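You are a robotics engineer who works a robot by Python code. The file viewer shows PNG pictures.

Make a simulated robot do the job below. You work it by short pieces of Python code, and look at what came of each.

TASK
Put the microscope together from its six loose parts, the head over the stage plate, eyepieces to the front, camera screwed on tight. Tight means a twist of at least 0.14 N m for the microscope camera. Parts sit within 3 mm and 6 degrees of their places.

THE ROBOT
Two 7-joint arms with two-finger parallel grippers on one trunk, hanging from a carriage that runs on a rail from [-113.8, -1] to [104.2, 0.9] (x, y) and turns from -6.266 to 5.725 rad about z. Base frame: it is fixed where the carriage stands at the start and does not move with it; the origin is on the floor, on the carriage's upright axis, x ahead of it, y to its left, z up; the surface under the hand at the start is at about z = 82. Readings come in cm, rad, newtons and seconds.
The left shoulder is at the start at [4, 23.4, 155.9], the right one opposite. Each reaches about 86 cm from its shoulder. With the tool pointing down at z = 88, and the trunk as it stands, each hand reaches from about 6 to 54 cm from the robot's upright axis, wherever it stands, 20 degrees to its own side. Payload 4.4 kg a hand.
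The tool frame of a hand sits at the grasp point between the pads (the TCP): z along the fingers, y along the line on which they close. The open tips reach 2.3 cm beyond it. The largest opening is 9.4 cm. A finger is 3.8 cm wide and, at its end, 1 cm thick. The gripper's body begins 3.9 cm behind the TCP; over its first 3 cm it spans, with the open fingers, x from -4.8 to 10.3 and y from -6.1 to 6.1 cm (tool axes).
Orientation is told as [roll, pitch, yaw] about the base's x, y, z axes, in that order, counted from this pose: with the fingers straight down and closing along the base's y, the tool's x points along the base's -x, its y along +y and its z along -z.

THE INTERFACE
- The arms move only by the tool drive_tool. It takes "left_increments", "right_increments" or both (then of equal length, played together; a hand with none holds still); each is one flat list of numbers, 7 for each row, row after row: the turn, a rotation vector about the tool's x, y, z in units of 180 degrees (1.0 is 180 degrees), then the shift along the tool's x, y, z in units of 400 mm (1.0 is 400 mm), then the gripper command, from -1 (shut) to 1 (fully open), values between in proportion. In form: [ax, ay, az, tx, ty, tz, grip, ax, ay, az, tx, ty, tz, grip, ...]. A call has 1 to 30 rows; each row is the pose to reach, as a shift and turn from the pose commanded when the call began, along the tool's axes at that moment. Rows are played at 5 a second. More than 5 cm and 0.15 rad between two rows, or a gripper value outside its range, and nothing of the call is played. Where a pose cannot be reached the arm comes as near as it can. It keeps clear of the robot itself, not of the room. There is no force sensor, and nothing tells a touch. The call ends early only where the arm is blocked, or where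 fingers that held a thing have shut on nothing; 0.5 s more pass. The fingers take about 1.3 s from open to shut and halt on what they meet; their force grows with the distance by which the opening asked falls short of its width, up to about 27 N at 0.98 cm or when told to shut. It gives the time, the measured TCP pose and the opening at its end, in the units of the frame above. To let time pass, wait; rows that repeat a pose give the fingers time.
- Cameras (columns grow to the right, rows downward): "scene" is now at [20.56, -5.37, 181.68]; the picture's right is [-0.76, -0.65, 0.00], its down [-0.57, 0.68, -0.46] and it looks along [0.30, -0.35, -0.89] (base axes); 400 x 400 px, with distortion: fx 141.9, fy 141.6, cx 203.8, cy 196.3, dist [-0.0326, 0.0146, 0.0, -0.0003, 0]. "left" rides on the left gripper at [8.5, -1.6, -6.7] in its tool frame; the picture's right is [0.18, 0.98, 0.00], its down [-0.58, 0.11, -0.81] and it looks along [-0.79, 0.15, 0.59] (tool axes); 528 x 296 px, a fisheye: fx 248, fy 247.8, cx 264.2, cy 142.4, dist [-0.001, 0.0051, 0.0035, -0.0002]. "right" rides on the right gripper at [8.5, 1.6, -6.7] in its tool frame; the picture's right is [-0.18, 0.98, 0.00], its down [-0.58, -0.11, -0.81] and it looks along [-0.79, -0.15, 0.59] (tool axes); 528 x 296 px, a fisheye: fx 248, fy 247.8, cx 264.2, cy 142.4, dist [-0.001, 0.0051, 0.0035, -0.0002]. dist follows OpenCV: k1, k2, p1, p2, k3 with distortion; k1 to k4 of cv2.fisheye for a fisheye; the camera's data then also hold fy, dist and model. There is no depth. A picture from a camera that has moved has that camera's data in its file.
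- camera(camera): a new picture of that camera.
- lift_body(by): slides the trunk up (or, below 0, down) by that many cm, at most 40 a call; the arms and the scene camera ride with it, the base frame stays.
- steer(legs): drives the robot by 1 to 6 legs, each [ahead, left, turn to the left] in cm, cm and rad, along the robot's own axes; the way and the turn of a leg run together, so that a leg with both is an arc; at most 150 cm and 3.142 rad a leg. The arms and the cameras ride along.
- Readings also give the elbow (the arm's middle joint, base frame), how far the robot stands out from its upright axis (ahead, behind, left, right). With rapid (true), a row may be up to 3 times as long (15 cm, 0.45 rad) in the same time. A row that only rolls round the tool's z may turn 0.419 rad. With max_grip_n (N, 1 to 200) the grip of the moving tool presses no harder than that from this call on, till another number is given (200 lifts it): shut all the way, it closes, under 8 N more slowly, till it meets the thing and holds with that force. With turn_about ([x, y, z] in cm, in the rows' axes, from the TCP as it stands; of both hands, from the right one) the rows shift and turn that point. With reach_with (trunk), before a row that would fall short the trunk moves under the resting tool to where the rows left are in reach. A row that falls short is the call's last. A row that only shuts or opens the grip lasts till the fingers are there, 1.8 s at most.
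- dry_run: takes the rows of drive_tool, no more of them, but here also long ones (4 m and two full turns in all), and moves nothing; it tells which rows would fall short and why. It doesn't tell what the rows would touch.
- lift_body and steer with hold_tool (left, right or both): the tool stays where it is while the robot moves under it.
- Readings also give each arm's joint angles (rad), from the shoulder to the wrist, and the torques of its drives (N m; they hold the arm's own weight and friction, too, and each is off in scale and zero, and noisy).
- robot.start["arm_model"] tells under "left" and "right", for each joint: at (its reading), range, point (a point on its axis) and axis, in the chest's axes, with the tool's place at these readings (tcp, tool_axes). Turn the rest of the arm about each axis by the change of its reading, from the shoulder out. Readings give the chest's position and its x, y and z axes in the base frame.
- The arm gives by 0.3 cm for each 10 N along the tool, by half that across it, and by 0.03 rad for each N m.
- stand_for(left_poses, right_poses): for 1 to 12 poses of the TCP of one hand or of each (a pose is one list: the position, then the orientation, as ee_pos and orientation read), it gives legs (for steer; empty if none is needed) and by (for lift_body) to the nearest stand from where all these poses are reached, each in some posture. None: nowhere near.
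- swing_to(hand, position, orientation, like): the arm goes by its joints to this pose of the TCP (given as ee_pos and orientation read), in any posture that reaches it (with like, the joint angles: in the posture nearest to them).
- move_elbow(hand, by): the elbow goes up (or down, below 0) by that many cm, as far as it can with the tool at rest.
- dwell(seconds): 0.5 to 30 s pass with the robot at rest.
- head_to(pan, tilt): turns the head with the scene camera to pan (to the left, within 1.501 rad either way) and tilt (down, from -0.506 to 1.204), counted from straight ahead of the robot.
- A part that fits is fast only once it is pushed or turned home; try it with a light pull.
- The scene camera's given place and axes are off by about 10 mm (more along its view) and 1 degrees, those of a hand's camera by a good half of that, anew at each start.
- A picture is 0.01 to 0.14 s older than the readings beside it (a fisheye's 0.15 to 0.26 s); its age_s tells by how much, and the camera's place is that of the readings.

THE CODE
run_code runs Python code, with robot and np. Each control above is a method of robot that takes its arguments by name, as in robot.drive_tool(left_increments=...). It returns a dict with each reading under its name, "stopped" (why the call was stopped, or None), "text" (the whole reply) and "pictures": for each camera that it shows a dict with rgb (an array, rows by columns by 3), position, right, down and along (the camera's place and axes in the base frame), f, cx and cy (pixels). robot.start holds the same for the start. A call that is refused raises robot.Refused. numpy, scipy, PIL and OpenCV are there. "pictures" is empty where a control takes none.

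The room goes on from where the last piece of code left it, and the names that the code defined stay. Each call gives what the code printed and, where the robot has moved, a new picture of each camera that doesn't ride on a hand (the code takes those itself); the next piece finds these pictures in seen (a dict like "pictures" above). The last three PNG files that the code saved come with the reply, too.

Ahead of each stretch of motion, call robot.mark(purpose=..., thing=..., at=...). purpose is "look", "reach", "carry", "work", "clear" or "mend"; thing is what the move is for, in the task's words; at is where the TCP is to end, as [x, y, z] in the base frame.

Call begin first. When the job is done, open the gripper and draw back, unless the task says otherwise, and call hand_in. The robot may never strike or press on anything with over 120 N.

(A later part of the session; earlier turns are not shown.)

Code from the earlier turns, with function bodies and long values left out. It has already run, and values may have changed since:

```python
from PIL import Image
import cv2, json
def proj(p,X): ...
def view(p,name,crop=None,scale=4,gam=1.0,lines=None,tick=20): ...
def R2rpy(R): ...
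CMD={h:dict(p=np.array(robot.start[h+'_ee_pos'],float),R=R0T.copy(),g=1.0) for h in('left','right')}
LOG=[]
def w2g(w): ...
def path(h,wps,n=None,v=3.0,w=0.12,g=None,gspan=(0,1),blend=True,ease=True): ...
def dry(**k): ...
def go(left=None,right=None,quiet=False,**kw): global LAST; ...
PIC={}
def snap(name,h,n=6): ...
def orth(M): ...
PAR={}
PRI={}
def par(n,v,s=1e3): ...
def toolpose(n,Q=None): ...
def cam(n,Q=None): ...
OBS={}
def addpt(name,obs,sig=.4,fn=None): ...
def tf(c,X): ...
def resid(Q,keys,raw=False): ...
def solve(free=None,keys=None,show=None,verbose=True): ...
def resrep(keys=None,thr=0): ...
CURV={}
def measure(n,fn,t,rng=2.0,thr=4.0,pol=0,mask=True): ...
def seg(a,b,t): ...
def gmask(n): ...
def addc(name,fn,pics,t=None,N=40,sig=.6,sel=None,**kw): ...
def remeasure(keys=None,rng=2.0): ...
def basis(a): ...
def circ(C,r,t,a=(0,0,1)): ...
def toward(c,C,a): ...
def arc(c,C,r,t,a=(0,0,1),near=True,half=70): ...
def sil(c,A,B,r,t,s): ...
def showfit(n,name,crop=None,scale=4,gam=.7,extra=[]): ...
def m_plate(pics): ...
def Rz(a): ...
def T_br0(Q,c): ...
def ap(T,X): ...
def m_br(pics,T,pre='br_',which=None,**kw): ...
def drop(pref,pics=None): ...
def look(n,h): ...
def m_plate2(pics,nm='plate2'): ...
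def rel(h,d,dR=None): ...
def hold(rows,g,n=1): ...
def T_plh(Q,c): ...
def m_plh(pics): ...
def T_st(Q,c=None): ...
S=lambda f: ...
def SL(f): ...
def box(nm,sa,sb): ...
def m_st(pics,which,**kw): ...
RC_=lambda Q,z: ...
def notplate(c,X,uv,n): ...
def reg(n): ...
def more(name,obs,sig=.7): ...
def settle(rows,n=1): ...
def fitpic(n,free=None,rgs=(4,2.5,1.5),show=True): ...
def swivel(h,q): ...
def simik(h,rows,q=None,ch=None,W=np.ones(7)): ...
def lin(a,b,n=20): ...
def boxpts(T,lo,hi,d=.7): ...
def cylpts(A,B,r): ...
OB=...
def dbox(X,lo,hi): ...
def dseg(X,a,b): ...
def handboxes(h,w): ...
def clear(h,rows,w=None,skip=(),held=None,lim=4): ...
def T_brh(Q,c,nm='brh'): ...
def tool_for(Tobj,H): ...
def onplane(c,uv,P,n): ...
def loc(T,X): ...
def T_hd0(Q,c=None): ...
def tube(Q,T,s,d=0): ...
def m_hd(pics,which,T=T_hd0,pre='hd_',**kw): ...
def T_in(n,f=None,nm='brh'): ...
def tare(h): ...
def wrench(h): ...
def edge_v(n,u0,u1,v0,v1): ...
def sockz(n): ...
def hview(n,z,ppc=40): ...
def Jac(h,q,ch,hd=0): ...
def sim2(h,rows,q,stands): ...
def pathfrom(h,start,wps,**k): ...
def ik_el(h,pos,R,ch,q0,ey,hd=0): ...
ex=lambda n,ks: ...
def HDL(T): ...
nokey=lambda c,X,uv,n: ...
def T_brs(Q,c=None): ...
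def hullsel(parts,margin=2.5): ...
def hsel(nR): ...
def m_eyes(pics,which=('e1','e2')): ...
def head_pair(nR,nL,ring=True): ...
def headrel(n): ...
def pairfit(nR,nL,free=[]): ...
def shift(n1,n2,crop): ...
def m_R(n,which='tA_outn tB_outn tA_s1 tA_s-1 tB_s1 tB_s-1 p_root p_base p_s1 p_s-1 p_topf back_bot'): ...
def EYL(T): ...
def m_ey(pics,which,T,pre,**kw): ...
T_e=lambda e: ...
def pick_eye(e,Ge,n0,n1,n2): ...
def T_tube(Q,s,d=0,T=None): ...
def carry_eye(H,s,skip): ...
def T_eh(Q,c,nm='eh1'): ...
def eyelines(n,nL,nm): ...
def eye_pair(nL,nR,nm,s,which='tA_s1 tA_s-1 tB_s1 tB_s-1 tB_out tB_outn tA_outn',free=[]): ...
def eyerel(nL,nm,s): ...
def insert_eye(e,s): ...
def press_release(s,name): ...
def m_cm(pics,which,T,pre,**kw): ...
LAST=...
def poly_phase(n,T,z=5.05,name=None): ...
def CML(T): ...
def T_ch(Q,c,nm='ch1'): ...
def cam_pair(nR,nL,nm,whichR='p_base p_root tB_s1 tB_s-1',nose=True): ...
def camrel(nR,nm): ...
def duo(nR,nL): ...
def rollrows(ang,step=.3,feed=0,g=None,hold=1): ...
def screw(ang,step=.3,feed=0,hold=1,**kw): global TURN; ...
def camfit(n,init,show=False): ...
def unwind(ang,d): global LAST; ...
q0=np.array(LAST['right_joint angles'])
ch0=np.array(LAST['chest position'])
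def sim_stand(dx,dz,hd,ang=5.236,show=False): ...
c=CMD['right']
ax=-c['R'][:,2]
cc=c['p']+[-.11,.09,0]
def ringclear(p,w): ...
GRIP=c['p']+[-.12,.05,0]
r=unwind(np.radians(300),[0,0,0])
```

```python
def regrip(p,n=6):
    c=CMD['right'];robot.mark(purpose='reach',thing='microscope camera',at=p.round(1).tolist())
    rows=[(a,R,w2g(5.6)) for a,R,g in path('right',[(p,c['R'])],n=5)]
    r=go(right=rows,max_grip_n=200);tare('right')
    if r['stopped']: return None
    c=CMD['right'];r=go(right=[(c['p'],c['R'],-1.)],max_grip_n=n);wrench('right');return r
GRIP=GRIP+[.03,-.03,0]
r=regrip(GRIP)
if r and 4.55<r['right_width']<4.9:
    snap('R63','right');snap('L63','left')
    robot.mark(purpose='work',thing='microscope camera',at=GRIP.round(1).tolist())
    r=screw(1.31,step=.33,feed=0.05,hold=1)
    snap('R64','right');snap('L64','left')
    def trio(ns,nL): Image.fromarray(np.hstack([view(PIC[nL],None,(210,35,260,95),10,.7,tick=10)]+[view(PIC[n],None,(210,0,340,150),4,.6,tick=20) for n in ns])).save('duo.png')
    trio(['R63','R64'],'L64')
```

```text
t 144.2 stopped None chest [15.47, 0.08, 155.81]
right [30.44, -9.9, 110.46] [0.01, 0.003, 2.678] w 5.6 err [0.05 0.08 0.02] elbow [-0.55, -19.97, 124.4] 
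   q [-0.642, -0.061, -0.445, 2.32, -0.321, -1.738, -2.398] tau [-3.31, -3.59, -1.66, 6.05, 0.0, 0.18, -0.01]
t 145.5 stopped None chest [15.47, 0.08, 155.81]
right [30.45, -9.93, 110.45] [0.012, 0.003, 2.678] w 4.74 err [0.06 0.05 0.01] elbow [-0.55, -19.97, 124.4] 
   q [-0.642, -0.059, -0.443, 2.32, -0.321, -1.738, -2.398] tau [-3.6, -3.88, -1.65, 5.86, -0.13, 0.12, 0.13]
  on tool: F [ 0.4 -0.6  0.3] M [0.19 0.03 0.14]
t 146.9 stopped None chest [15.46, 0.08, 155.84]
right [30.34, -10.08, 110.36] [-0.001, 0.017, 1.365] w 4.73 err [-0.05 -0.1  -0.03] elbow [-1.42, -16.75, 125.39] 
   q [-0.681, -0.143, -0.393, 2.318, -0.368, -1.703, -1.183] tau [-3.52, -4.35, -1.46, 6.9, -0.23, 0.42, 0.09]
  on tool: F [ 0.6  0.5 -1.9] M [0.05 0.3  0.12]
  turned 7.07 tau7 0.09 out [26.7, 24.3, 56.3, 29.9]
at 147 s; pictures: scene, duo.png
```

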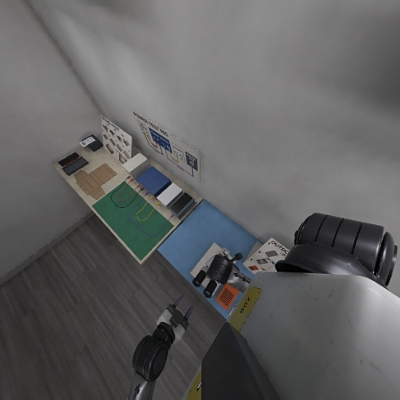

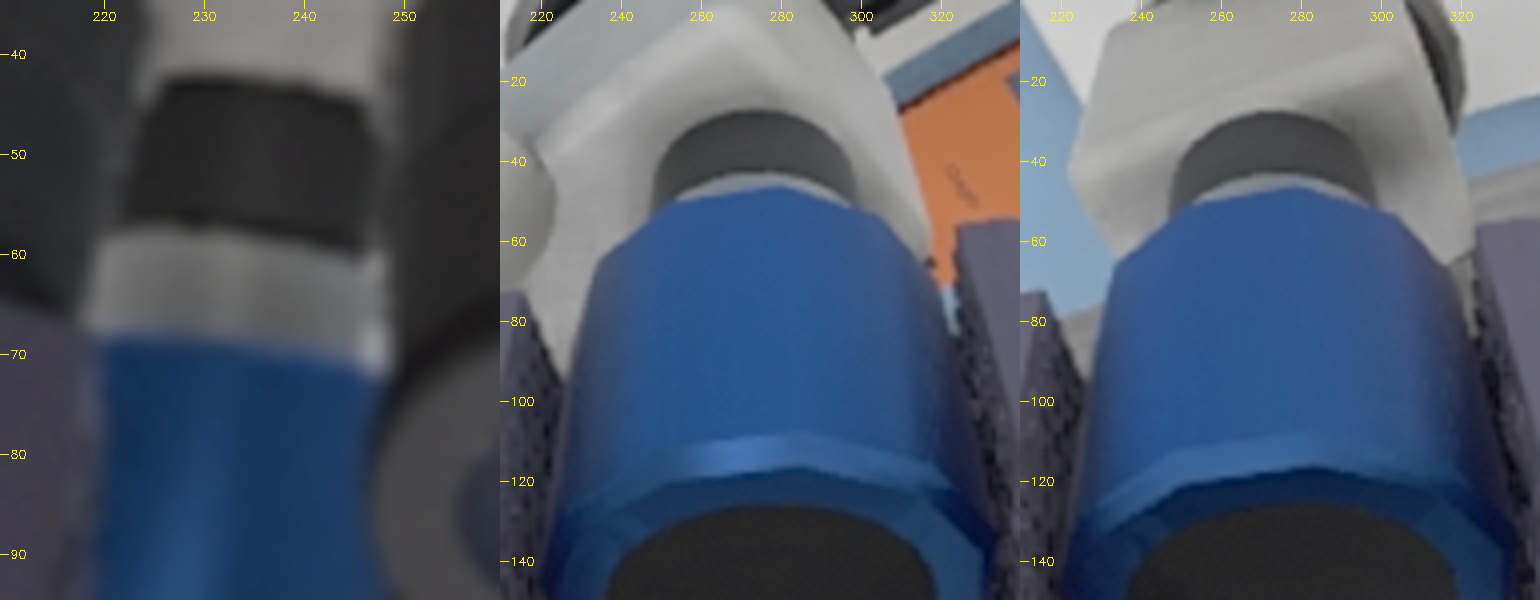

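```python
def gapL(n):
    im=PIC[n]['rgb'].astype(float);a=im[34:50,231:242].mean((1,2));hi,lo=a[2:5].mean(),a[-4:].mean();e1=34+5+np.clip((a[5:-4]-lo)/(hi-lo),0,1).sum()
    b=im[62:74,233:240,0].mean(1);hi,lo=b[:3].mean(),b[-2:].mean();e2=62+3+np.clip((b[3:-2]-lo)/(hi-lo),0,1).sum()
    return round(e1,2),round(e2,2),round(e2-e1,2)
for n in ('L56','L57','L58','L59','L60','L61','L62','L63','L64'): print(n,gapL(n))
k=65
def stroke(nmax,a=1.31):
    global k
    for i in range(nmax):
        r=screw(a,step=.33,feed=0.025,hold=1)
        if r is None: break
        snap(f'R{k}','right');snap(f'L{k}','left');print('   gap',k,gapL(f'L{k}'));k+=1
        if r['stopped'] or r['right_joint torques'][6]>.185 or abs(r['right_width']-4.73)>.035: break
    return r
r=stroke(3)
trio(['R63',f'R{k-1}'],f'L{k-1}')
```

```text
L56 (np.float64(42.1), np.float64(69.69), np.float64(27.6))
L57 (np.float64(42.5), np.float64(69.6), np.float64(27.1))
L58 (np.float64(42.52), np.float64(69.42), np.float64(26.9))
L59 (np.float64(42.45), np.float64(69.29), np.float64(26.85))
L60 (np.float64(42.51), np.float64(69.19), np.float64(26.68))
L61 (np.float64(42.47), np.float64(69.29), np.float64(26.82))
L62 (np.float64(42.35), np.float64(69.2), np.float64(26.85))
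L63 (np.float64(42.43), np.float64(69.38), np.float64(26.95))
L64 (np.float64(42.51), np.float64(69.27), np.float64(26.76))
t 148.3 stopped None chest [15.44, 0.21, 155.92]
right [30.42, -10.08, 110.42] [-0.016, 0.009, 0.056] w 4.69 err [ 0.03 -0.1   0.05] elbow [-1.25, -17.17, 125.23] 
   q [-0.67, -0.129, -0.401, 2.314, -0.36, -1.716, 0.143] tau [-2.08, -5.03, -1.31, 5.83, -0.26, 0.53, 0.13]
  on tool: F [-4.1 -1.4  1.4] M [ 0.33 -0.29  0.18]
  turned 8.38 tau7 0.13 out [26.7, 24.1, 56.3, 29.9]
   gap 65 (np.float64(42.52), np.float64(69.22), np.float64(26.7))
at 148 s; pictures: scene, duo.png
```

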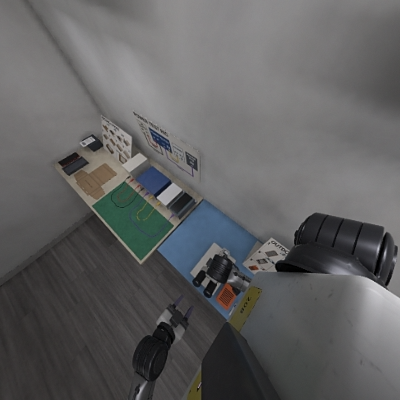

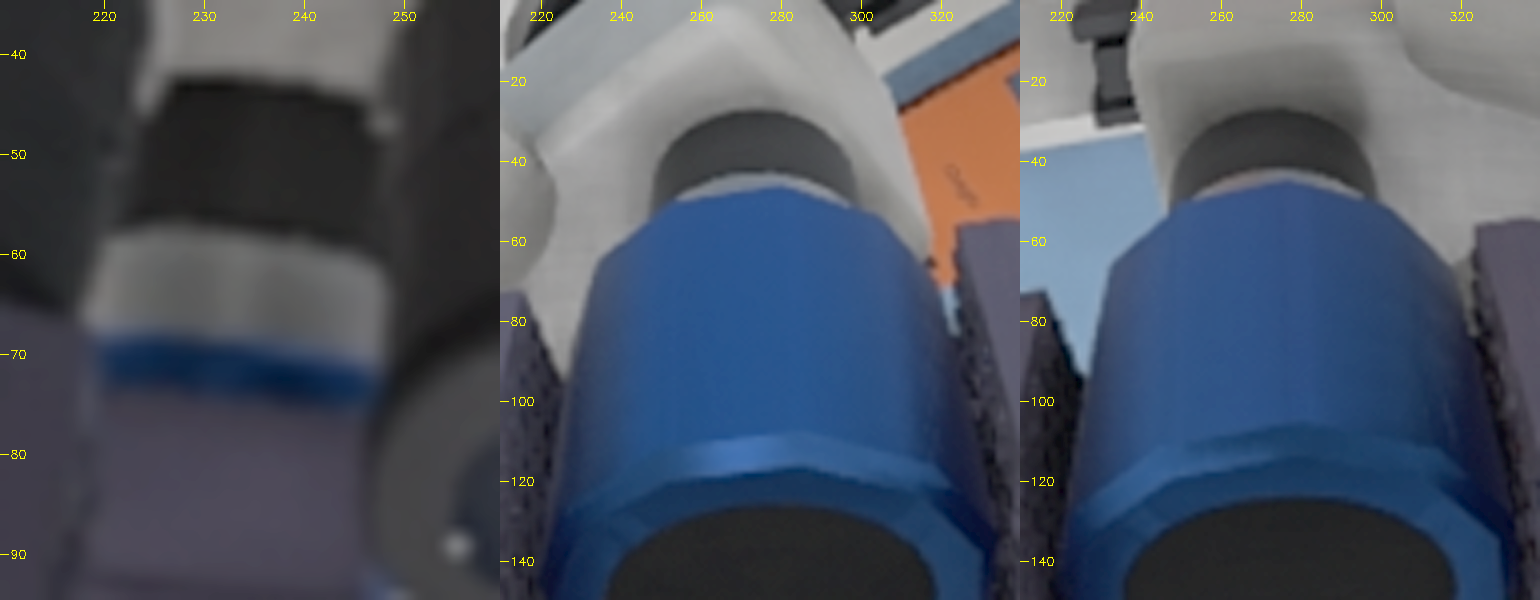

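```python
ts=[]
for i in range(6):
    r_=robot.camera(camera='right');ts.append(r_.get('right_joint torques'));
print(ts,r_.get('clock'))
def unwrap(n,z=5.05):
    nm='c_'+n
    if nm not in PAR: reg(n);camfit(n,PAR['ch1'])
    T=T_in(n,T_ch,nm)(PAR,None);c_=cam(n);A,Z=np.meshgrid(np.radians(np.arange(120,240,.125)),np.arange(0,200))
    rr=np.where(Z<100,2.0+Z*.008,2.0+(Z-100)*.008);zz=np.where(Z<100,z,1.2)
    uv=proj(c_,ap(T,np.c_[(rr*np.cos(A)).ravel(),(rr*np.sin(A)).ravel(),zz.ravel()])).astype(np.float32)
    im=cv2.remap(c_['rgb'],uv[:,0].reshape(A.shape),uv[:,1].reshape(A.shape),cv2.INTER_CUBIC);im=(255*(im/255.)**.6).astype(np.uint8)
    for a in range(0,121,5): cv2.line(im,(a*8,0),(a*8,14 if a%30==15 else 5),(255,255,0),1)
    cv2.putText(im,n,(3,35),0,.6,(255,255,0),1);return im
Image.fromarray(np.vstack([unwrap(n) for n in ('R60','R63','R64','R65')])).save('r.png')
```

```text
[None, None, None, None, None, None] None
c_R63_body_bot/R63 0.50(12); c_R63_capf/R63 0.11(14)
R63 [-0.019 -0.003  4.178 -0.001  0.   ]
c_R64_body_bot/R64 0.56(13); c_R64_capf/R64 0.10(13)
R64 [-0.039 -0.003  4.183 -0.002 -0.001]
c_R65_body_bot/R65 0.59(11); c_R65_capf/R65 0.17(13)
R65 [ 0.093 -0.01   4.149 -0.003 -0.001]
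at 148 s; pictures: r.png
```

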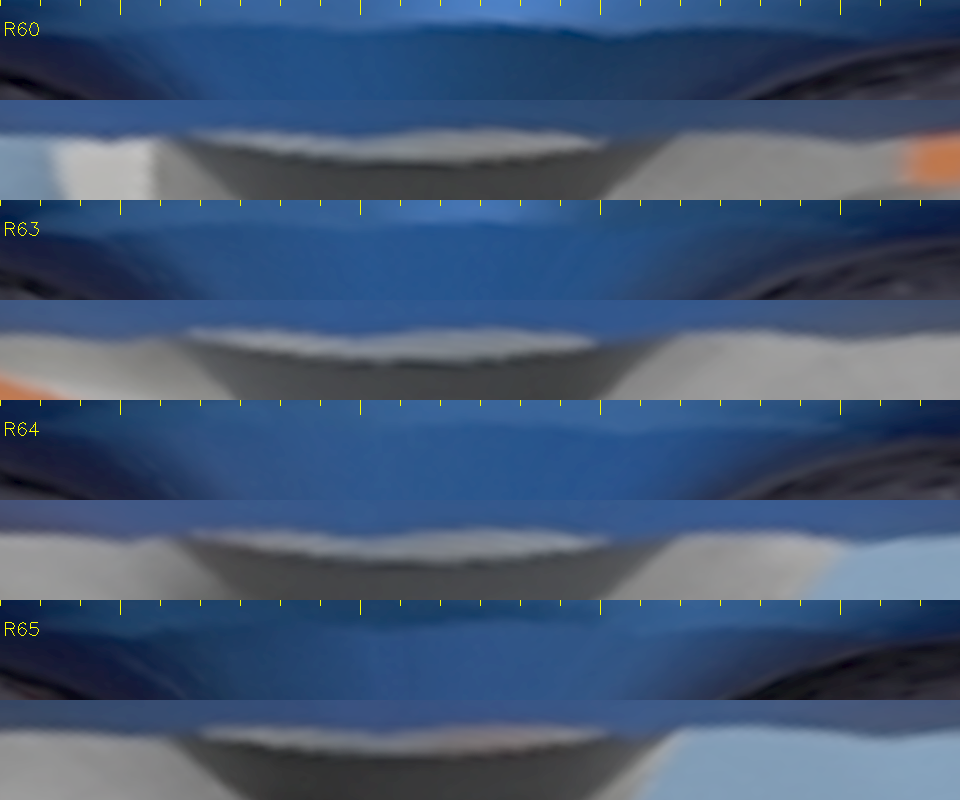

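```python
import time
r=screw(.2,step=.1,feed=0,hold=0,max_grip_n=9)
time.sleep(.3)
snap('R66','right');snap('L66','left');k=67;print(gapL('L66'))
Image.fromarray(np.vstack([unwrap(n) for n in ('R64','R65','R66')])).save('r.png')
trio(['R65','R66'],'L66')
```

```text
t 149.2 stopped None chest [15.46, 0.07, 155.79]
right [30.43, -10.07, 110.41] [-0.018, 0.001, -0.145] w 4.69 err [ 0.04 -0.09  0.04] elbow [-1.16, -17.57, 124.96] 
   q [-0.667, -0.119, -0.41, 2.316, -0.358, -1.719, 0.358] tau [-3.5, -5.18, -2.41, 6.26, -0.05, 0.54, 0.13]
  on tool: F [ 0.2 -3.  -0.7] M [0.36 0.31 0.16]
  turned 8.58 tau7 0.13 out [26.7, 24.1, 56.3, 29.8]
(np.float64(42.32), np.float64(69.07), np.float64(26.74))
c_R66_body_bot/R66 0.62(14); c_R66_capf/R66 0.14(14)
R66 [ 0.059 -0.001  4.168 -0.003  0.   ]
at 149 s; pictures: scene, r.png, duo.png
```

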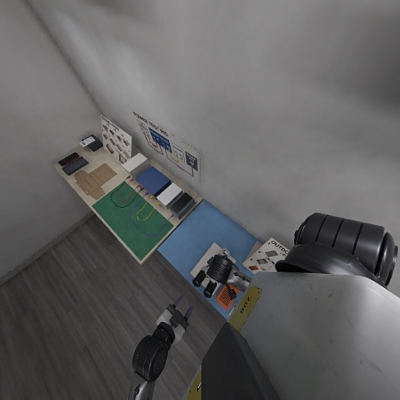

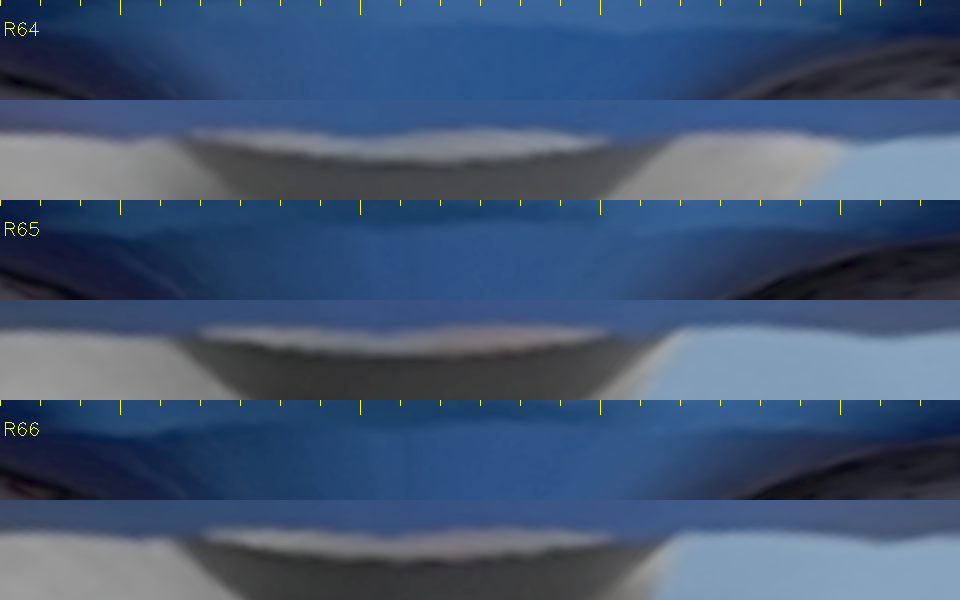

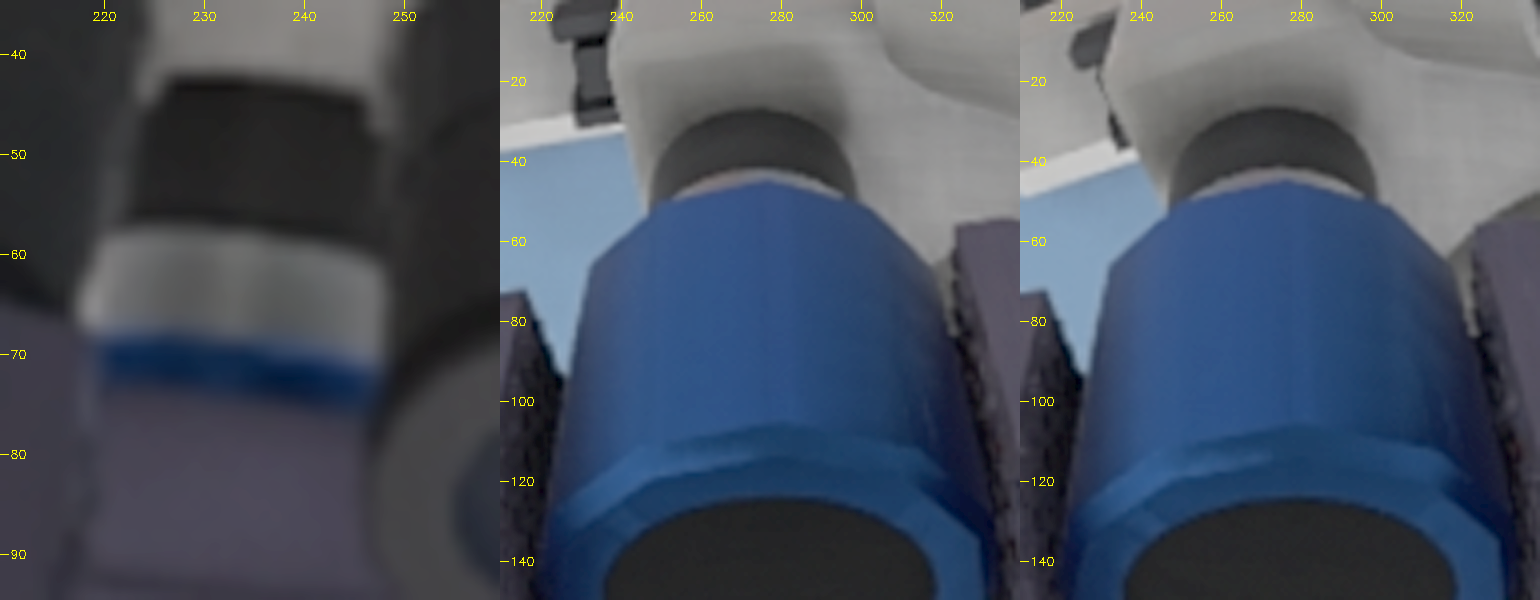

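```python
def stroke(nmax,a=1.22):
    global k
    for i in range(nmax):
        w0=LAST['right_width'];r=screw(a,step=.33,feed=0.02,hold=1)
        if r is None: break
        snap(f'R{k}','right');snap(f'L{k}','left');print('   gap',k,np.array(gapL(f'L{k}')));k+=1
        if r['stopped'] or r['right_joint torques'][6]>.185 or abs(r['right_width']-w0)>.035: break
    return r
r=stroke(2)
Image.fromarray(np.vstack([unwrap(f'R{i}') for i in range(66,k)])).save('r.png')
trio(['R66',f'R{k-1}'],f'L{k-1}')
```

```text
t 150.5 stopped None chest [15.42, 0.08, 156.02]
right [30.4, -10.09, 110.37] [-0.002, -0.016, -1.369] w 4.69 err [ 0.01 -0.11  0.02] elbow [-1.32, -17.4, 125.02] 
   q [-0.674, -0.126, -0.405, 2.314, -0.36, -1.707, 1.573] tau [-4.19, -4.25, -2.03, 5.54, -0.16, 0.36, 0.12]
  on tool: F [ 1.6 -2.1  1.3] M [0.37 0.39 0.14]
  turned 9.8 tau7 0.12 out [26.7, 24.2, 56.3, 29.8]
   gap 67 [42.37 68.83 26.46]
t 151.8 stopped None chest [15.4, 0.07, 156.05]
right [30.42, -10.06, 110.37] [0.011, -0.013, -2.589] w 4.69 err [ 0.03 -0.08  0.04] elbow [-1.14, -18.11, 124.94] 
   q [-0.663, -0.112, -0.414, 2.311, -0.354, -1.717, 2.81] tau [-3.5, -4.35, -2.06, 6.45, 0.13, 0.54, 0.03]
  on tool: F [ 0.5 -1.  -0.5] M [-0.06  0.35  0.05]
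  turned 11.02 tau7 0.03 out [26.7, 24.1, 56.3, 29.8]
   gap 68 [42.32 68.55 26.23]
c_R67_body_bot/R67 0.59(13); c_R67_capf/R67 0.15(13)
R67 [ 0.041  0.003  4.166 -0.002  0.   ]
c_R68_body_bot/R68 0.58(13); c_R68_capf/R68 0.12(13)
R68 [ 0.027  0.003  4.17  -0.002  0.   ]
at 152 s; pictures: scene, r.png, duo.png
```

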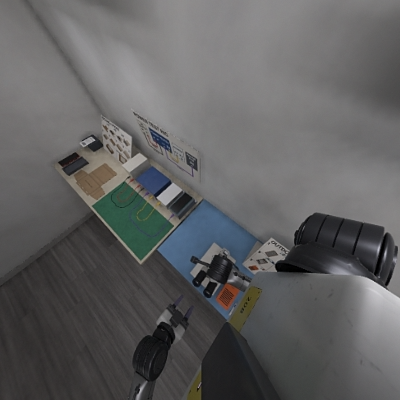

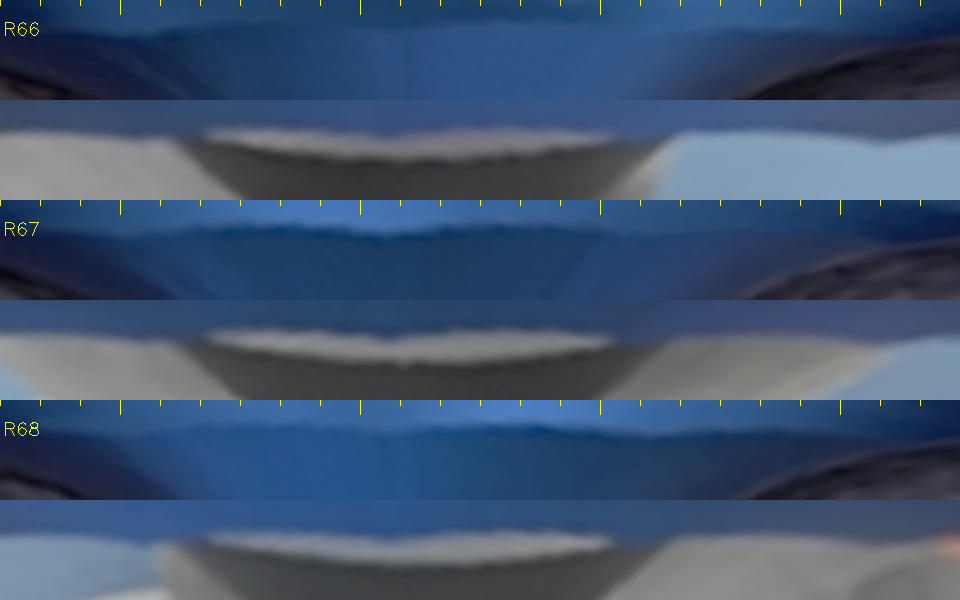

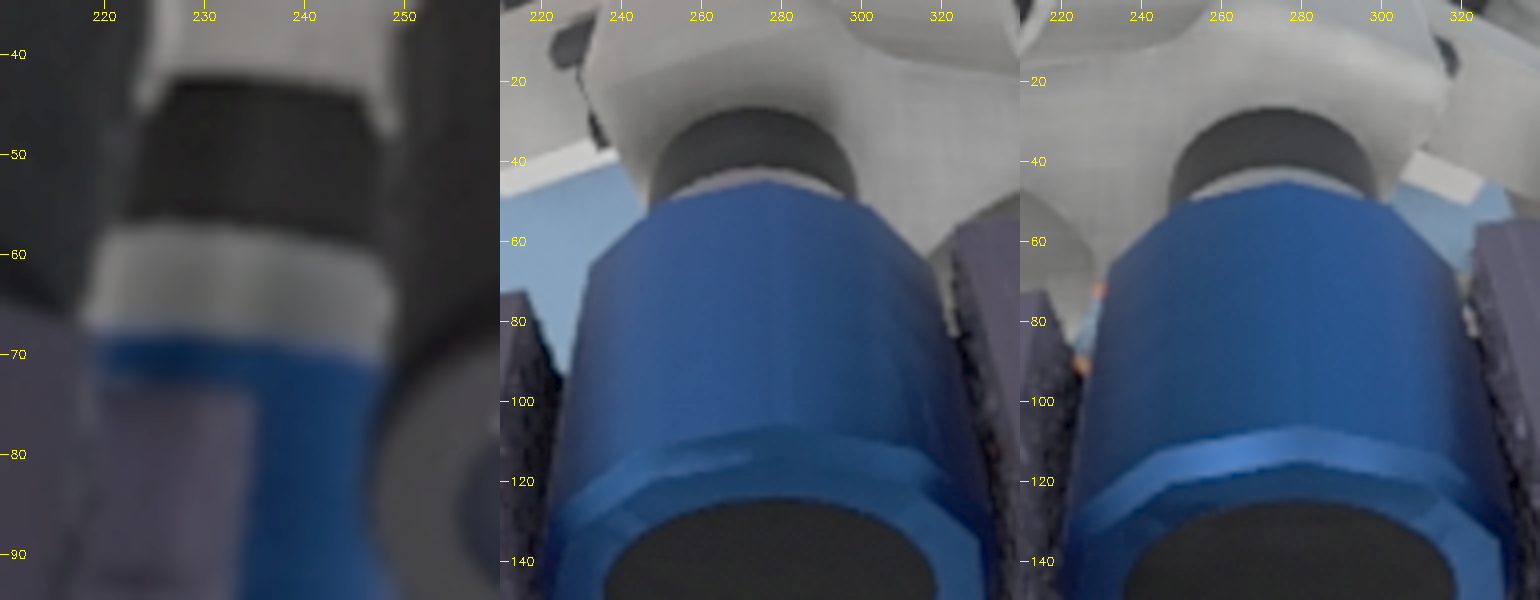

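```python
def release_unwind(deg):
    global GRIP
    c=CMD['right'];GRIP=c['p'].copy()
    robot.mark(purpose='reach',thing='microscope camera',at=GRIP.round(1).tolist())
    up=path('right',[(GRIP+ax*3.2,c['R'])],n=4);gs=[w2g(7.2),w2g(8.4),1.,1.]
    r=go(right=[(c['p'],c['R'],w2g(6.0))]+[(p,R,g) for (p,R,_),g in zip(up,gs)],max_grip_n=200)
    if r['stopped']: return None
    return unwind(np.radians(deg),[0,0,0])
r=release_unwind(304)
if r:
    look(f'R{k}','right');snap(f'L{k}','left');print(np.array(gapL(f'L{k}')))
    b=camfit(f'R{k}',PAR['ch1']+[0,0,3.1,0,0]);print('axis minus TCP',CMD['right']['R']@np.r_[b[:2],0])
    trio(['R62',f'R{k}'],f'L{k}');k+=1
```

```text
t 153.6 stopped None chest [15.42, 0.08, 156.05]
right [30.46, -9.76, 113.52] [0.011, -0.013, -2.58] w 9.35 err [ 0.07  0.17 -0.01] elbow [-1.07, -17.22, 125.29] 
   q [-0.663, -0.138, -0.443, 2.398, -0.398, -1.81, 2.77] tau [-4.05, -4.52, -2.21, 5.67, -0.15, 0.15, 0.09]
t 160.3 stopped None chest [15.57, 0.13, 155.87]
right [30.34, -10.05, 113.6] [0.013, 0.001, 2.722] w 9.35 err [-0.05 -0.12  0.07] elbow [-0.52, -18.63, 124.73] 
   q [-0.642, -0.087, -0.466, 2.402, -0.363, -1.831, -2.477] tau [-3.75, -4.36, -1.74, 6.28, -0.18, 0.21, 0.07]
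like [-0.663 -0.138 -0.443  2.398 -0.398 -1.81  -2.536] [26.7, 23.6, 56.3, 29.6]
R69 pose [ 30.216  -9.88  113.507] [0.014 0.004 2.724] vs cmd [-0.18  0.05 -0.02] [0.001 0.    0.002] vs read [-0.12  0.17 -0.09]
[42.34 68.55 26.21]
c_R69_body_bot/R69 0.34(14); c_R69_body_s1/R69 0.55(6); c_R69_body_s-1/R69 1.00(5); c_R69_capf/R69 0.23(16)
R69 [ 0.041 -0.065  7.24  -0.001 -0.   ]
axis minus TCP [ 0.063  0.042 -0.001]
at 160 s; pictures: scene, duo.png
```

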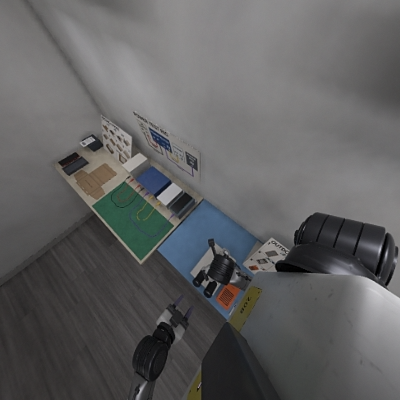

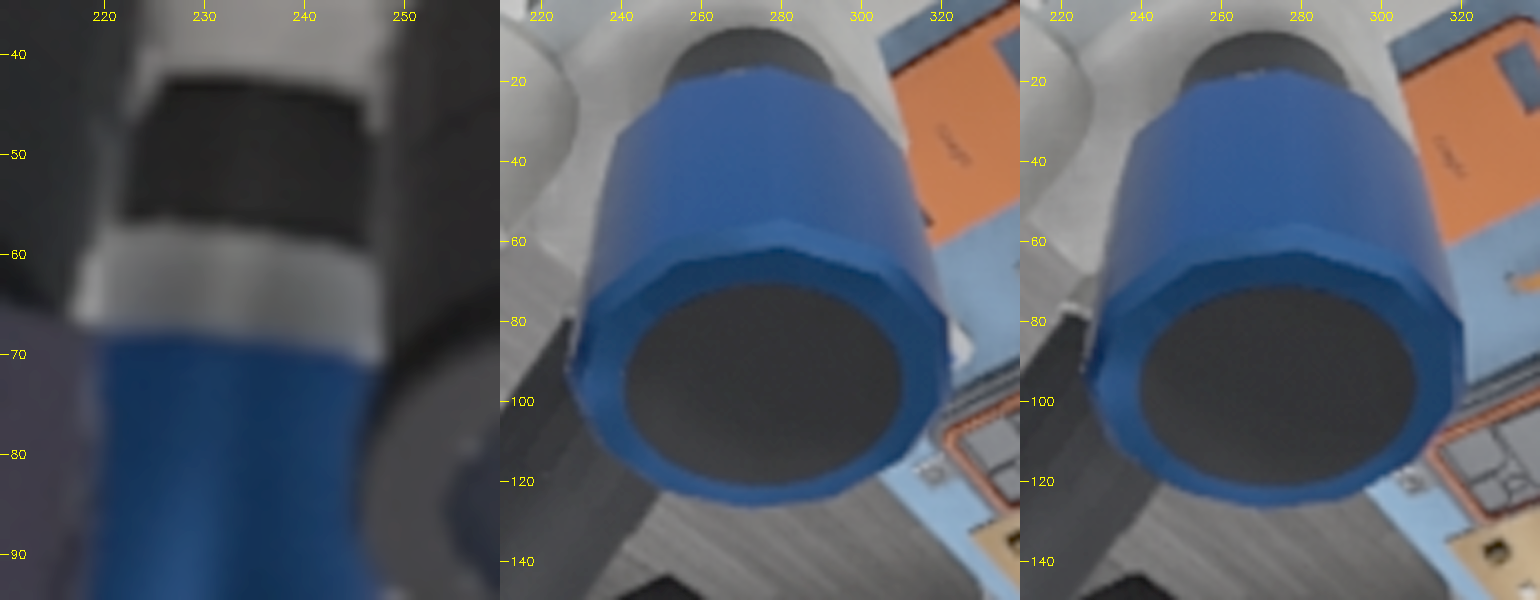

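```python
def phase(n):
    im=unwrap(n)[100:,:].astype(float);im=255*(im/255)**(1/.6);R_=im[...,0];B_=im[...,2]
    A=np.arange(120,240,.125);e=[]
    for j in range(im.shape[1]):
        col=im[12:58,j];a,b=col[:6].mean(0),col[28:36].mean(0);d=b-a;t=(col-a)@d/(d@d);i=np.argmax(t>.5);e.append(i-(t[i]-.5)/(t[i]-t[i-1]+1e-9))
    e=np.array(e);x=(A-180)/60;M=np.c_[np.cos(np.radians(12*(A-165))),np.sin(np.radians(12*(A-165))),np.ones_like(x),x,x*x,x**3];w=np.ones_like(x)
    for it in range(5):
        s=np.linalg.lstsq(M*w[:,None],e*w,rcond=None)[0];w=1/np.sqrt(1+((e-M@s)/1.5)**2)
    return round(float(np.degrees(np.arctan2(s[1],s[0]))/12),1),round(float(np.hypot(*s[:2])),1)
for n in (60,63,64,65,66,67,68): print(n,phase(f'R{n}'))
```

```text
60 (0.2, 3.0)
63 (-0.1, 3.3)
64 (1.8, 3.1)
65 (3.7, 4.3)
66 (3.9, 3.5)
67 (4.1, 2.8)
68 (3.9, 2.5)
at 160 s; pictures: none, as the robot has not moved
```

```python
def stroke(nmax,a=1.31):
    global k
    ph0=phase(f'R{k-1}')[0]
    robot.mark(purpose='work',thing='microscope camera',at=CMD['right']['p'].round(1).tolist())
    for i in range(nmax):
        r=screw(a,step=.33,feed=0.02,hold=1)
        if r is None: break
        snap(f'R{k}','right');snap(f'L{k}','left');ph=phase(f'R{k}');print('   gap',k,np.array(gapL(f'L{k}')),'phase',ph);k+=1
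        if r['stopped'] or r['right_joint torques'][6]>.19 or abs(ph[0]-ph0)>3.5: break
        ph0=ph[0]
    return r
r=regrip(GRIP+[.02,.02,0],8)
if r and 4.55<r['right_width']<4.9:
    snap(f'R{k}','right');snap(f'L{k}','left');k0=k;k+=1
    r=stroke(4)
    trio([f'R{k0}',f'R{k-1}'],f'L{k-1}')
```

```text
t 161.6 stopped None chest [15.58, 0.11, 155.87]
right [30.36, -10.15, 110.33] [0.015, 0.003, 2.722] w 5.55 err [-0.05 -0.19  0.  ] elbow [-0.34, -19.51, 124.47] 
   q [-0.646, -0.061, -0.44, 2.316, -0.323, -1.737, -2.445] tau [-3.8, -4.34, -1.82, 5.86, -0.18, 0.13, 0.14]
t 163.0 stopped None chest [15.57, 0.11, 155.87]
right [30.47, -10.0, 110.33] [0.013, 0.003, 2.722] w 4.78 err [ 0.06 -0.04  0.  ] elbow [-0.34, -19.51, 124.47] 
   q [-0.644, -0.061, -0.442, 2.316, -0.323, -1.737, -2.445] tau [-3.71, -4.09, -1.92, 6.13, -0.11, 0.05, 0.12]
  on tool: F [ 0.3  0.3 -1. ] M [-0.08 -0.04 -0.03]
c_R70_body_bot/R70 0.53(12); c_R70_capf/R70 0.14(14)
R70 [-0.006 -0.002  4.139 -0.002 -0.   ]
t 164.3 stopped None chest [15.56, 0.1, 155.85]
right [30.5, -9.97, 110.32] [0.002, 0.017, 1.404] w 4.78 err [ 0.09 -0.01  0.01] elbow [-1.41, -17.74, 124.98] 
   q [-0.667, -0.119, -0.41, 2.314, -0.358, -1.716, -1.192] tau [-2.83, -5.41, -2.16, 5.98, 0.15, 0.32, 0.11]
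  on tool: F [-2.7 -1.4 -0.2] M [-0.13 -0.31 -0.01]
  turned 12.33 tau7 0.11 out [26.7, 24.1, 56.3, 29.8]
c_R71_body_bot/R71 0.48(11); c_R71_capf/R71 0.22(14)
R71 [ 0.008 -0.003  4.138 -0.002  0.   ]
   gap 71 [42.43 68.48 26.05] phase (-0.6, 3.2)
t 165.5 stopped None chest [15.47, 0.14, 155.94]
right [30.41, -10.02, 110.3] [-0.019, 0.007, 0.093] w 4.78 err [ 0.   -0.06  0.01] elbow [-0.98, -16.98, 124.98] 
   q [-0.674, -0.133, -0.401, 2.311, -0.367, -1.705, 0.103] tau [-3.56, -5.42, -2.23, 5.18, 0.1, 0.59, 0.12]
  on tool: F [-1.6 -2.4  2.8] M [0.   0.09 0.  ]
  turned 13.64 tau7 0.12 out [26.7, 24.2, 56.3, 29.9]
c_R72_body_bot/R72 0.52(12); c_R72_capf/R72 0.08(13)
R72 [ 0.012 -0.003  4.133 -0.002  0.001]
   gap 72 [42.35 68.37 26.02] phase (-0.5, 3.2)
t 166.8 stopped None chest [15.46, 0.07, 155.87]
right [30.36, -10.01, 110.27] [-0.008, -0.015, -1.211] w 4.78 err [-0.05 -0.05  0.  ] elbow [-1.1, -17.75, 125.09] 
   q [-0.672, -0.119, -0.408, 2.313, -0.356, -1.709, 1.424] tau [-3.68, -4.67, -2.01, 6.2, 0.14, 0.04, -0.01]
  on tool: F [-0.3  0.3 -1.3] M [-0.29 -0.19 -0.13]
  turned 14.95 tau7 -0.01 out [26.7, 24.2, 56.3, 29.8]
c_R73_body_bot/R73 0.50(12); c_R73_capf/R73 0.15(14)
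R73 [ 0.026 -0.005  4.117 -0.003  0.   ]
   gap 73 [42.31 68.27 25.96] phase (-0.2, 3.5)
t 168.1 stopped None chest [15.44, 0.07, 155.87]
right [30.39, -10.02, 110.25] [0.01, -0.014, -2.523] w 4.78 err [-0.02 -0.06  0.  ] elbow [-1.49, -17.01, 125.47] 
   q [-0.675, -0.138, -0.396, 2.311, -0.367, -1.703, 2.714] tau [-4.05, -5.22, -1.92, 5.77, -0.04, 0.46, 0.11]
  on tool: F [-0.1 -0.8  1. ] M [-0.09  0.22 -0.  ]
  turned 16.26 tau7 0.11 out [26.7, 24.2, 56.3, 29.9]
c_R74_body_bot/R74 0.52(13); c_R74_capf/R74 0.16(14)
R74 [ 0.002 -0.002  4.127 -0.002  0.001]
   gap 74 [42.23 68.13 25.9 ] phase (0.2, 2.9)
at 168 s; pictures: scene, duo.png
```

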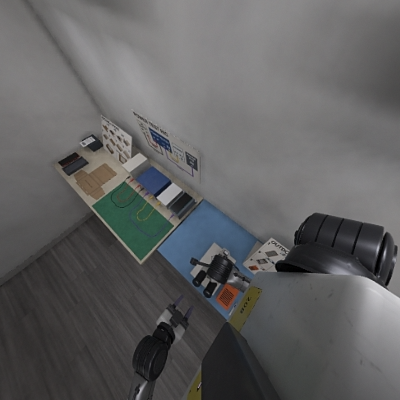

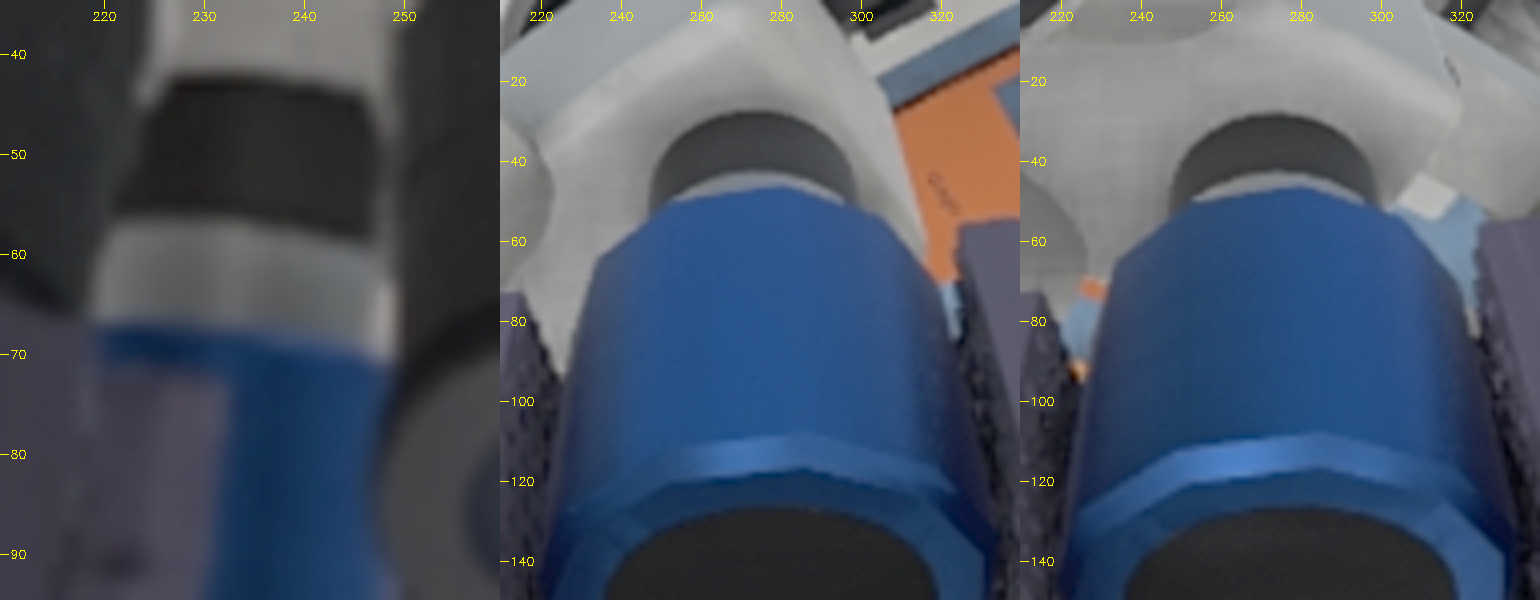

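```python
def cycle(deg=300):
    global k
    r=release_unwind(deg)
    if not r or r['stopped']: return
    look(f'R{k}','right');b=camfit(f'R{k}',PAR['ch1']+[0,0,3.,0,0]);k+=1
    e=CMD['right']['R']@np.r_[b[:2]-[.03,-.02],0];print('axis minus TCP',e)
    if np.linalg.norm(e)>.35: return
    r=regrip(GRIP+.4*e,8)
    if r and 4.55<r['right_width']<4.9:
        snap(f'R{k}','right');snap(f'L{k}','left');k0=k;k+=1
        r=stroke(4)
        trio([f'R{k0}',f'R{k-1}'],f'L{k-1}')
cycle()
```

```text
t 169.8 stopped None chest [15.46, 0.09, 155.83]
right [30.36, -9.95, 113.39] [0.012, -0.01, -2.518] w 9.41 err [-0.05 -0.04 -0.06] elbow [-1.06, -17.27, 124.72] 
   q [-0.66, -0.126, -0.443, 2.402, -0.386, -1.812, 2.717] tau [-3.56, -5.28, -2.28, 5.79, -0.16, 0.05, 0.08]
t 176.3 stopped None chest [15.46, 0.07, 155.85]
right [30.34, -9.87, 113.5] [0.015, 0.003, 2.718] w 9.41 err [-0.07  0.04  0.05] elbow [0.01, -19.38, 124.12] 
   q [-0.634, -0.073, -0.476, 2.398, -0.356, -1.836, -2.454] tau [-3.43, -5.09, -2.06, 6.4, -0.19, 0.1, 0.1]
like [-0.66  -0.126 -0.443  2.402 -0.386 -1.812 -2.519] [26.7, 23.4, 56.3, 29.6]
R75 pose [ 30.388  -9.766 113.373] [0.017 0.004 2.72 ] vs cmd [-0.03  0.15 -0.07] [-0.001  0.001  0.002] vs read [ 0.05  0.1  -0.13]
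c_R75_body_bot/R75 0.38(14); c_R75_body_s1/R75 0.65(5); c_R75_body_s-1/R75 0.96(6); c_R75_capf/R75 0.19(16)
R75 [-0.02   0.066  7.255 -0.001 -0.   ]
axis minus TCP [-0.081 -0.058  0.001]
t 177.7 stopped None chest [15.45, 0.09, 155.82]
right [30.56, -9.83, 110.08] [0.015, 0.003, 2.718] w 5.62 err [ 0.19  0.16 -0.17] elbow [-0.49, -19.63, 124.2] 
   q [-0.637, -0.063, -0.447, 2.307, -0.326, -1.737, -2.435] tau [-3.37, -4.51, -2.0, 6.17, -0.17, 0.12, 0.07]
t 179.1 stopped None chest [15.44, 0.06, 155.82]
right [30.47, -9.93, 110.26] [0.019, 0.002, 2.718] w 4.71 err [0.1  0.06 0.01] elbow [-0.34, -19.67, 124.25] 
   q [-0.637, -0.061, -0.447, 2.307, -0.326, -1.74, -2.435] tau [-2.49, -5.14, -2.6, 6.05, 0.07, 0.41, 0.09]
  on tool: F [-2.  -2.3  0.6] M [ 0.06 -0.1   0.01]
c_R76_body_bot/R76 0.58(9); c_R76_body_s-1/R76 0.50(2); c_R76_capf/R76 0.50(3)
R76 [-0.264 -0.099  4.589 -0.001 -0.   ]
t 181.2 stopped None chest [15.43, 0.09, 155.9]
right [30.46, -10.07, 110.16] [0.001, 0.015, 1.407] w 4.71 err [ 0.09 -0.08 -0.07] elbow [-1.0, -17.51, 125.12] 
   q [-0.668, -0.129, -0.398, 2.309, -0.358, -1.707, -1.21] tau [-1.98, -5.55, -2.26, 7.88, -0.36, 0.32, 0.08]
  on tool: F [-2.3 -0.2 -5. ] M [ 0.13 -0.13  0.03]
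  turned 17.57 tau7 0.08 out [26.7, 24.1, 56.3, 29.8]
c_R77_body_bot/R77 0.69(13); c_R77_capf/R77 0.52(3)
R77 [-0.33  -0.081  4.714 -0.002 -0.   ]
   gap 77 [42.65 68.26 25.61] phase (-12.9, 5.0)
at 181 s; pictures: scene, duo.png
```

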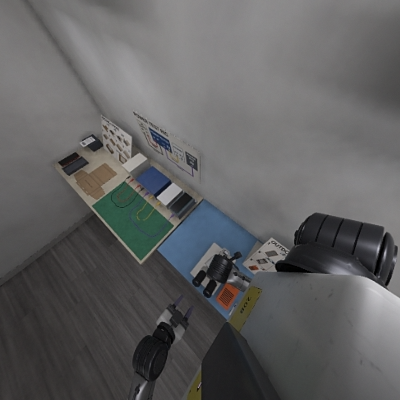

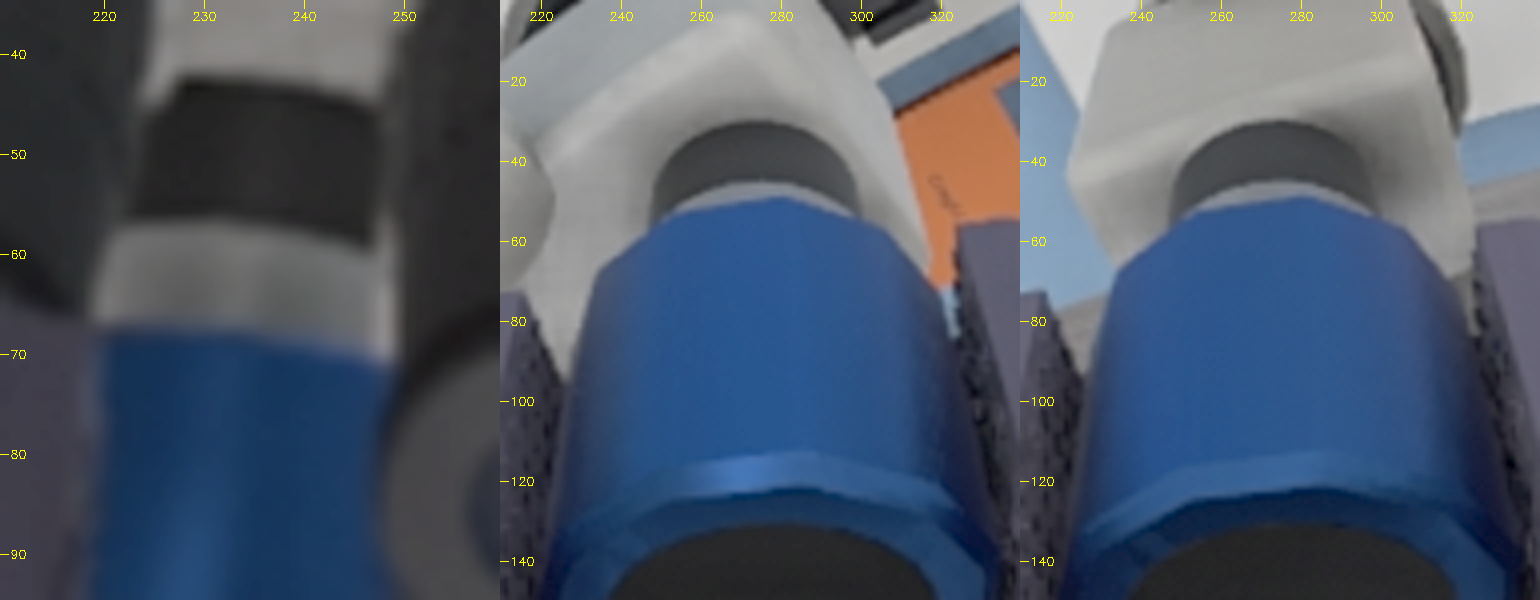

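```python
def camfit(n,init,show=False):
    nm='c_'+n;best=None
    for dx in (0,-.2,.2):
        PAR[nm]=np.array(init,float)+[dx,0,0,0,0]
        PRI[nm]=(PAR[nm].copy(),np.array([.4,.4,.25,.004,.004]))
        TC=T_in(n,T_ch,nm);m_cm([n],'body_bot capf',TC,nm+'_',thr=2)
        K=[k_ for k_ in CURV if k_[1]==n and k_[0] in(nm+'_body_bot',nm+'_capf')]
        for k_ in [k_ for k_ in OBS if k_[1]==n and k_[0].startswith(nm)]: del OBS[k_]
        for rg in (3.5,2,1.3): remeasure(K,rg);solve([nm],verbose=False)
        o=OBS.get((nm+'_capf',n));sc=0 if o is None else max(len(x) for x in (o.values() if isinstance(o,dict) else o) if isinstance(x,np.ndarray))
        if best is None or sc>best[0]: best=(sc,PAR[nm].copy())
        if sc>=12: break
    PAR[nm]=best[1];print(n,best);return PAR[nm]
PAR['ch1'][2]=4.12
for n in ('R76','R77'): camfit(n,PAR['ch1']);print(phase(n))
```

```text
R76 (14, array([-0.046, -0.   ,  3.989, -0.001,  0.   ]))
(-0.2, 3.2)
R77 (14, array([-0.054,  0.   ,  4.001, -0.001, -0.001]))
(-1.0, 3.0)
at 181 s; pictures: none, as the robot has not moved
```

```python
def stroke(nmax,a=1.31,f0=.04):
    global k
    ph0=phase(f'R{k-1}')[0]
    robot.mark(purpose='work',thing='microscope camera',at=CMD['right']['p'].round(1).tolist())
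    for i in range(nmax):
        r=screw(a,step=.33,feed=f0 if i==0 else .02,hold=0)
        if r is None: break
        time.sleep(.2);snap(f'R{k}','right');snap(f'L{k}','left');ph=phase(f'R{k}');print('   gap',k,np.array(gapL(f'L{k}')),'phase',ph);k+=1
        if r['stopped'] or r['right_joint torques'][6]>.19 or abs(ph[0]-ph0)>3.5: break
        ph0=ph[0]
    return r
r=stroke(3,f0=.1)
trio(['R76',f'R{k-1}'],f'L{k-1}')
```

```text
t 182.5 stopped None chest [15.38, 0.15, 155.81]
right [30.36, -9.99, 110.21] [-0.015, 0.006, 0.094] w 4.72 err [-0.01 -0.    0.08] elbow [-1.32, -17.66, 124.82] 
   q [-0.67, -0.12, -0.405, 2.313, -0.356, -1.712, 0.115] tau [-2.7, -4.9, -1.96, 7.19, -0.34, 0.32, 0.07]
  on tool: F [-1.   0.5 -2.5] M [0.03 0.06 0.01]
  turned 18.88 tau7 0.07 out [26.7, 24.2, 56.3, 29.8]
R78 (14, array([-0.05 , -0.002,  4.069, -0.001,  0.   ]))
   gap 78 [42.87 68.   25.13] phase (-1.1, 3.3)
t 183.7 stopped None chest [15.41, 0.16, 155.92]
right [30.41, -9.96, 110.2] [-0.012, -0.013, -1.214] w 4.71 err [0.04 0.03 0.09] elbow [-1.39, -17.23, 125.41] 
   q [-0.675, -0.141, -0.391, 2.311, -0.365, -1.703, 1.4] tau [-2.67, -4.26, -1.51, 6.85, -0.34, 0.34, 0.17]
  on tool: F [-1.2  1.5 -0.8] M [-0.11  0.06  0.09]
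  turned 20.19 tau7 0.17 out [26.7, 24.2, 56.3, 29.9]
R79 (14, array([-0.014, -0.003,  4.083, -0.   ,  0.   ]))
   gap 79 [42.84 68.2  25.36] phase (-2.0, 3.1)
t 185.3 stopped None chest [15.43, 0.13, 155.92]
right [30.4, -9.97, 110.19] [0.009, -0.014, -2.521] w 4.72 err [0.03 0.02 0.1 ] elbow [-1.25, -17.26, 125.17] 
   q [-0.668, -0.126, -0.403, 2.309, -0.36, -1.71, 2.726] tau [-4.24, -4.75, -1.47, 4.79, -0.15, 0.35, 0.06]
  on tool: F [ 0.2 -0.2  5.1] M [-0.05  0.2   0.02]
  turned 21.5 tau7 0.06 out [26.7, 24.1, 56.3, 29.8]
R80 (13, array([-0.007,  0.001,  4.114, -0.   ,  0.001]))
   gap 80 [42.54 67.72 25.18] phase (-2.3, 3.1)
at 185 s; pictures: scene, duo.png
```

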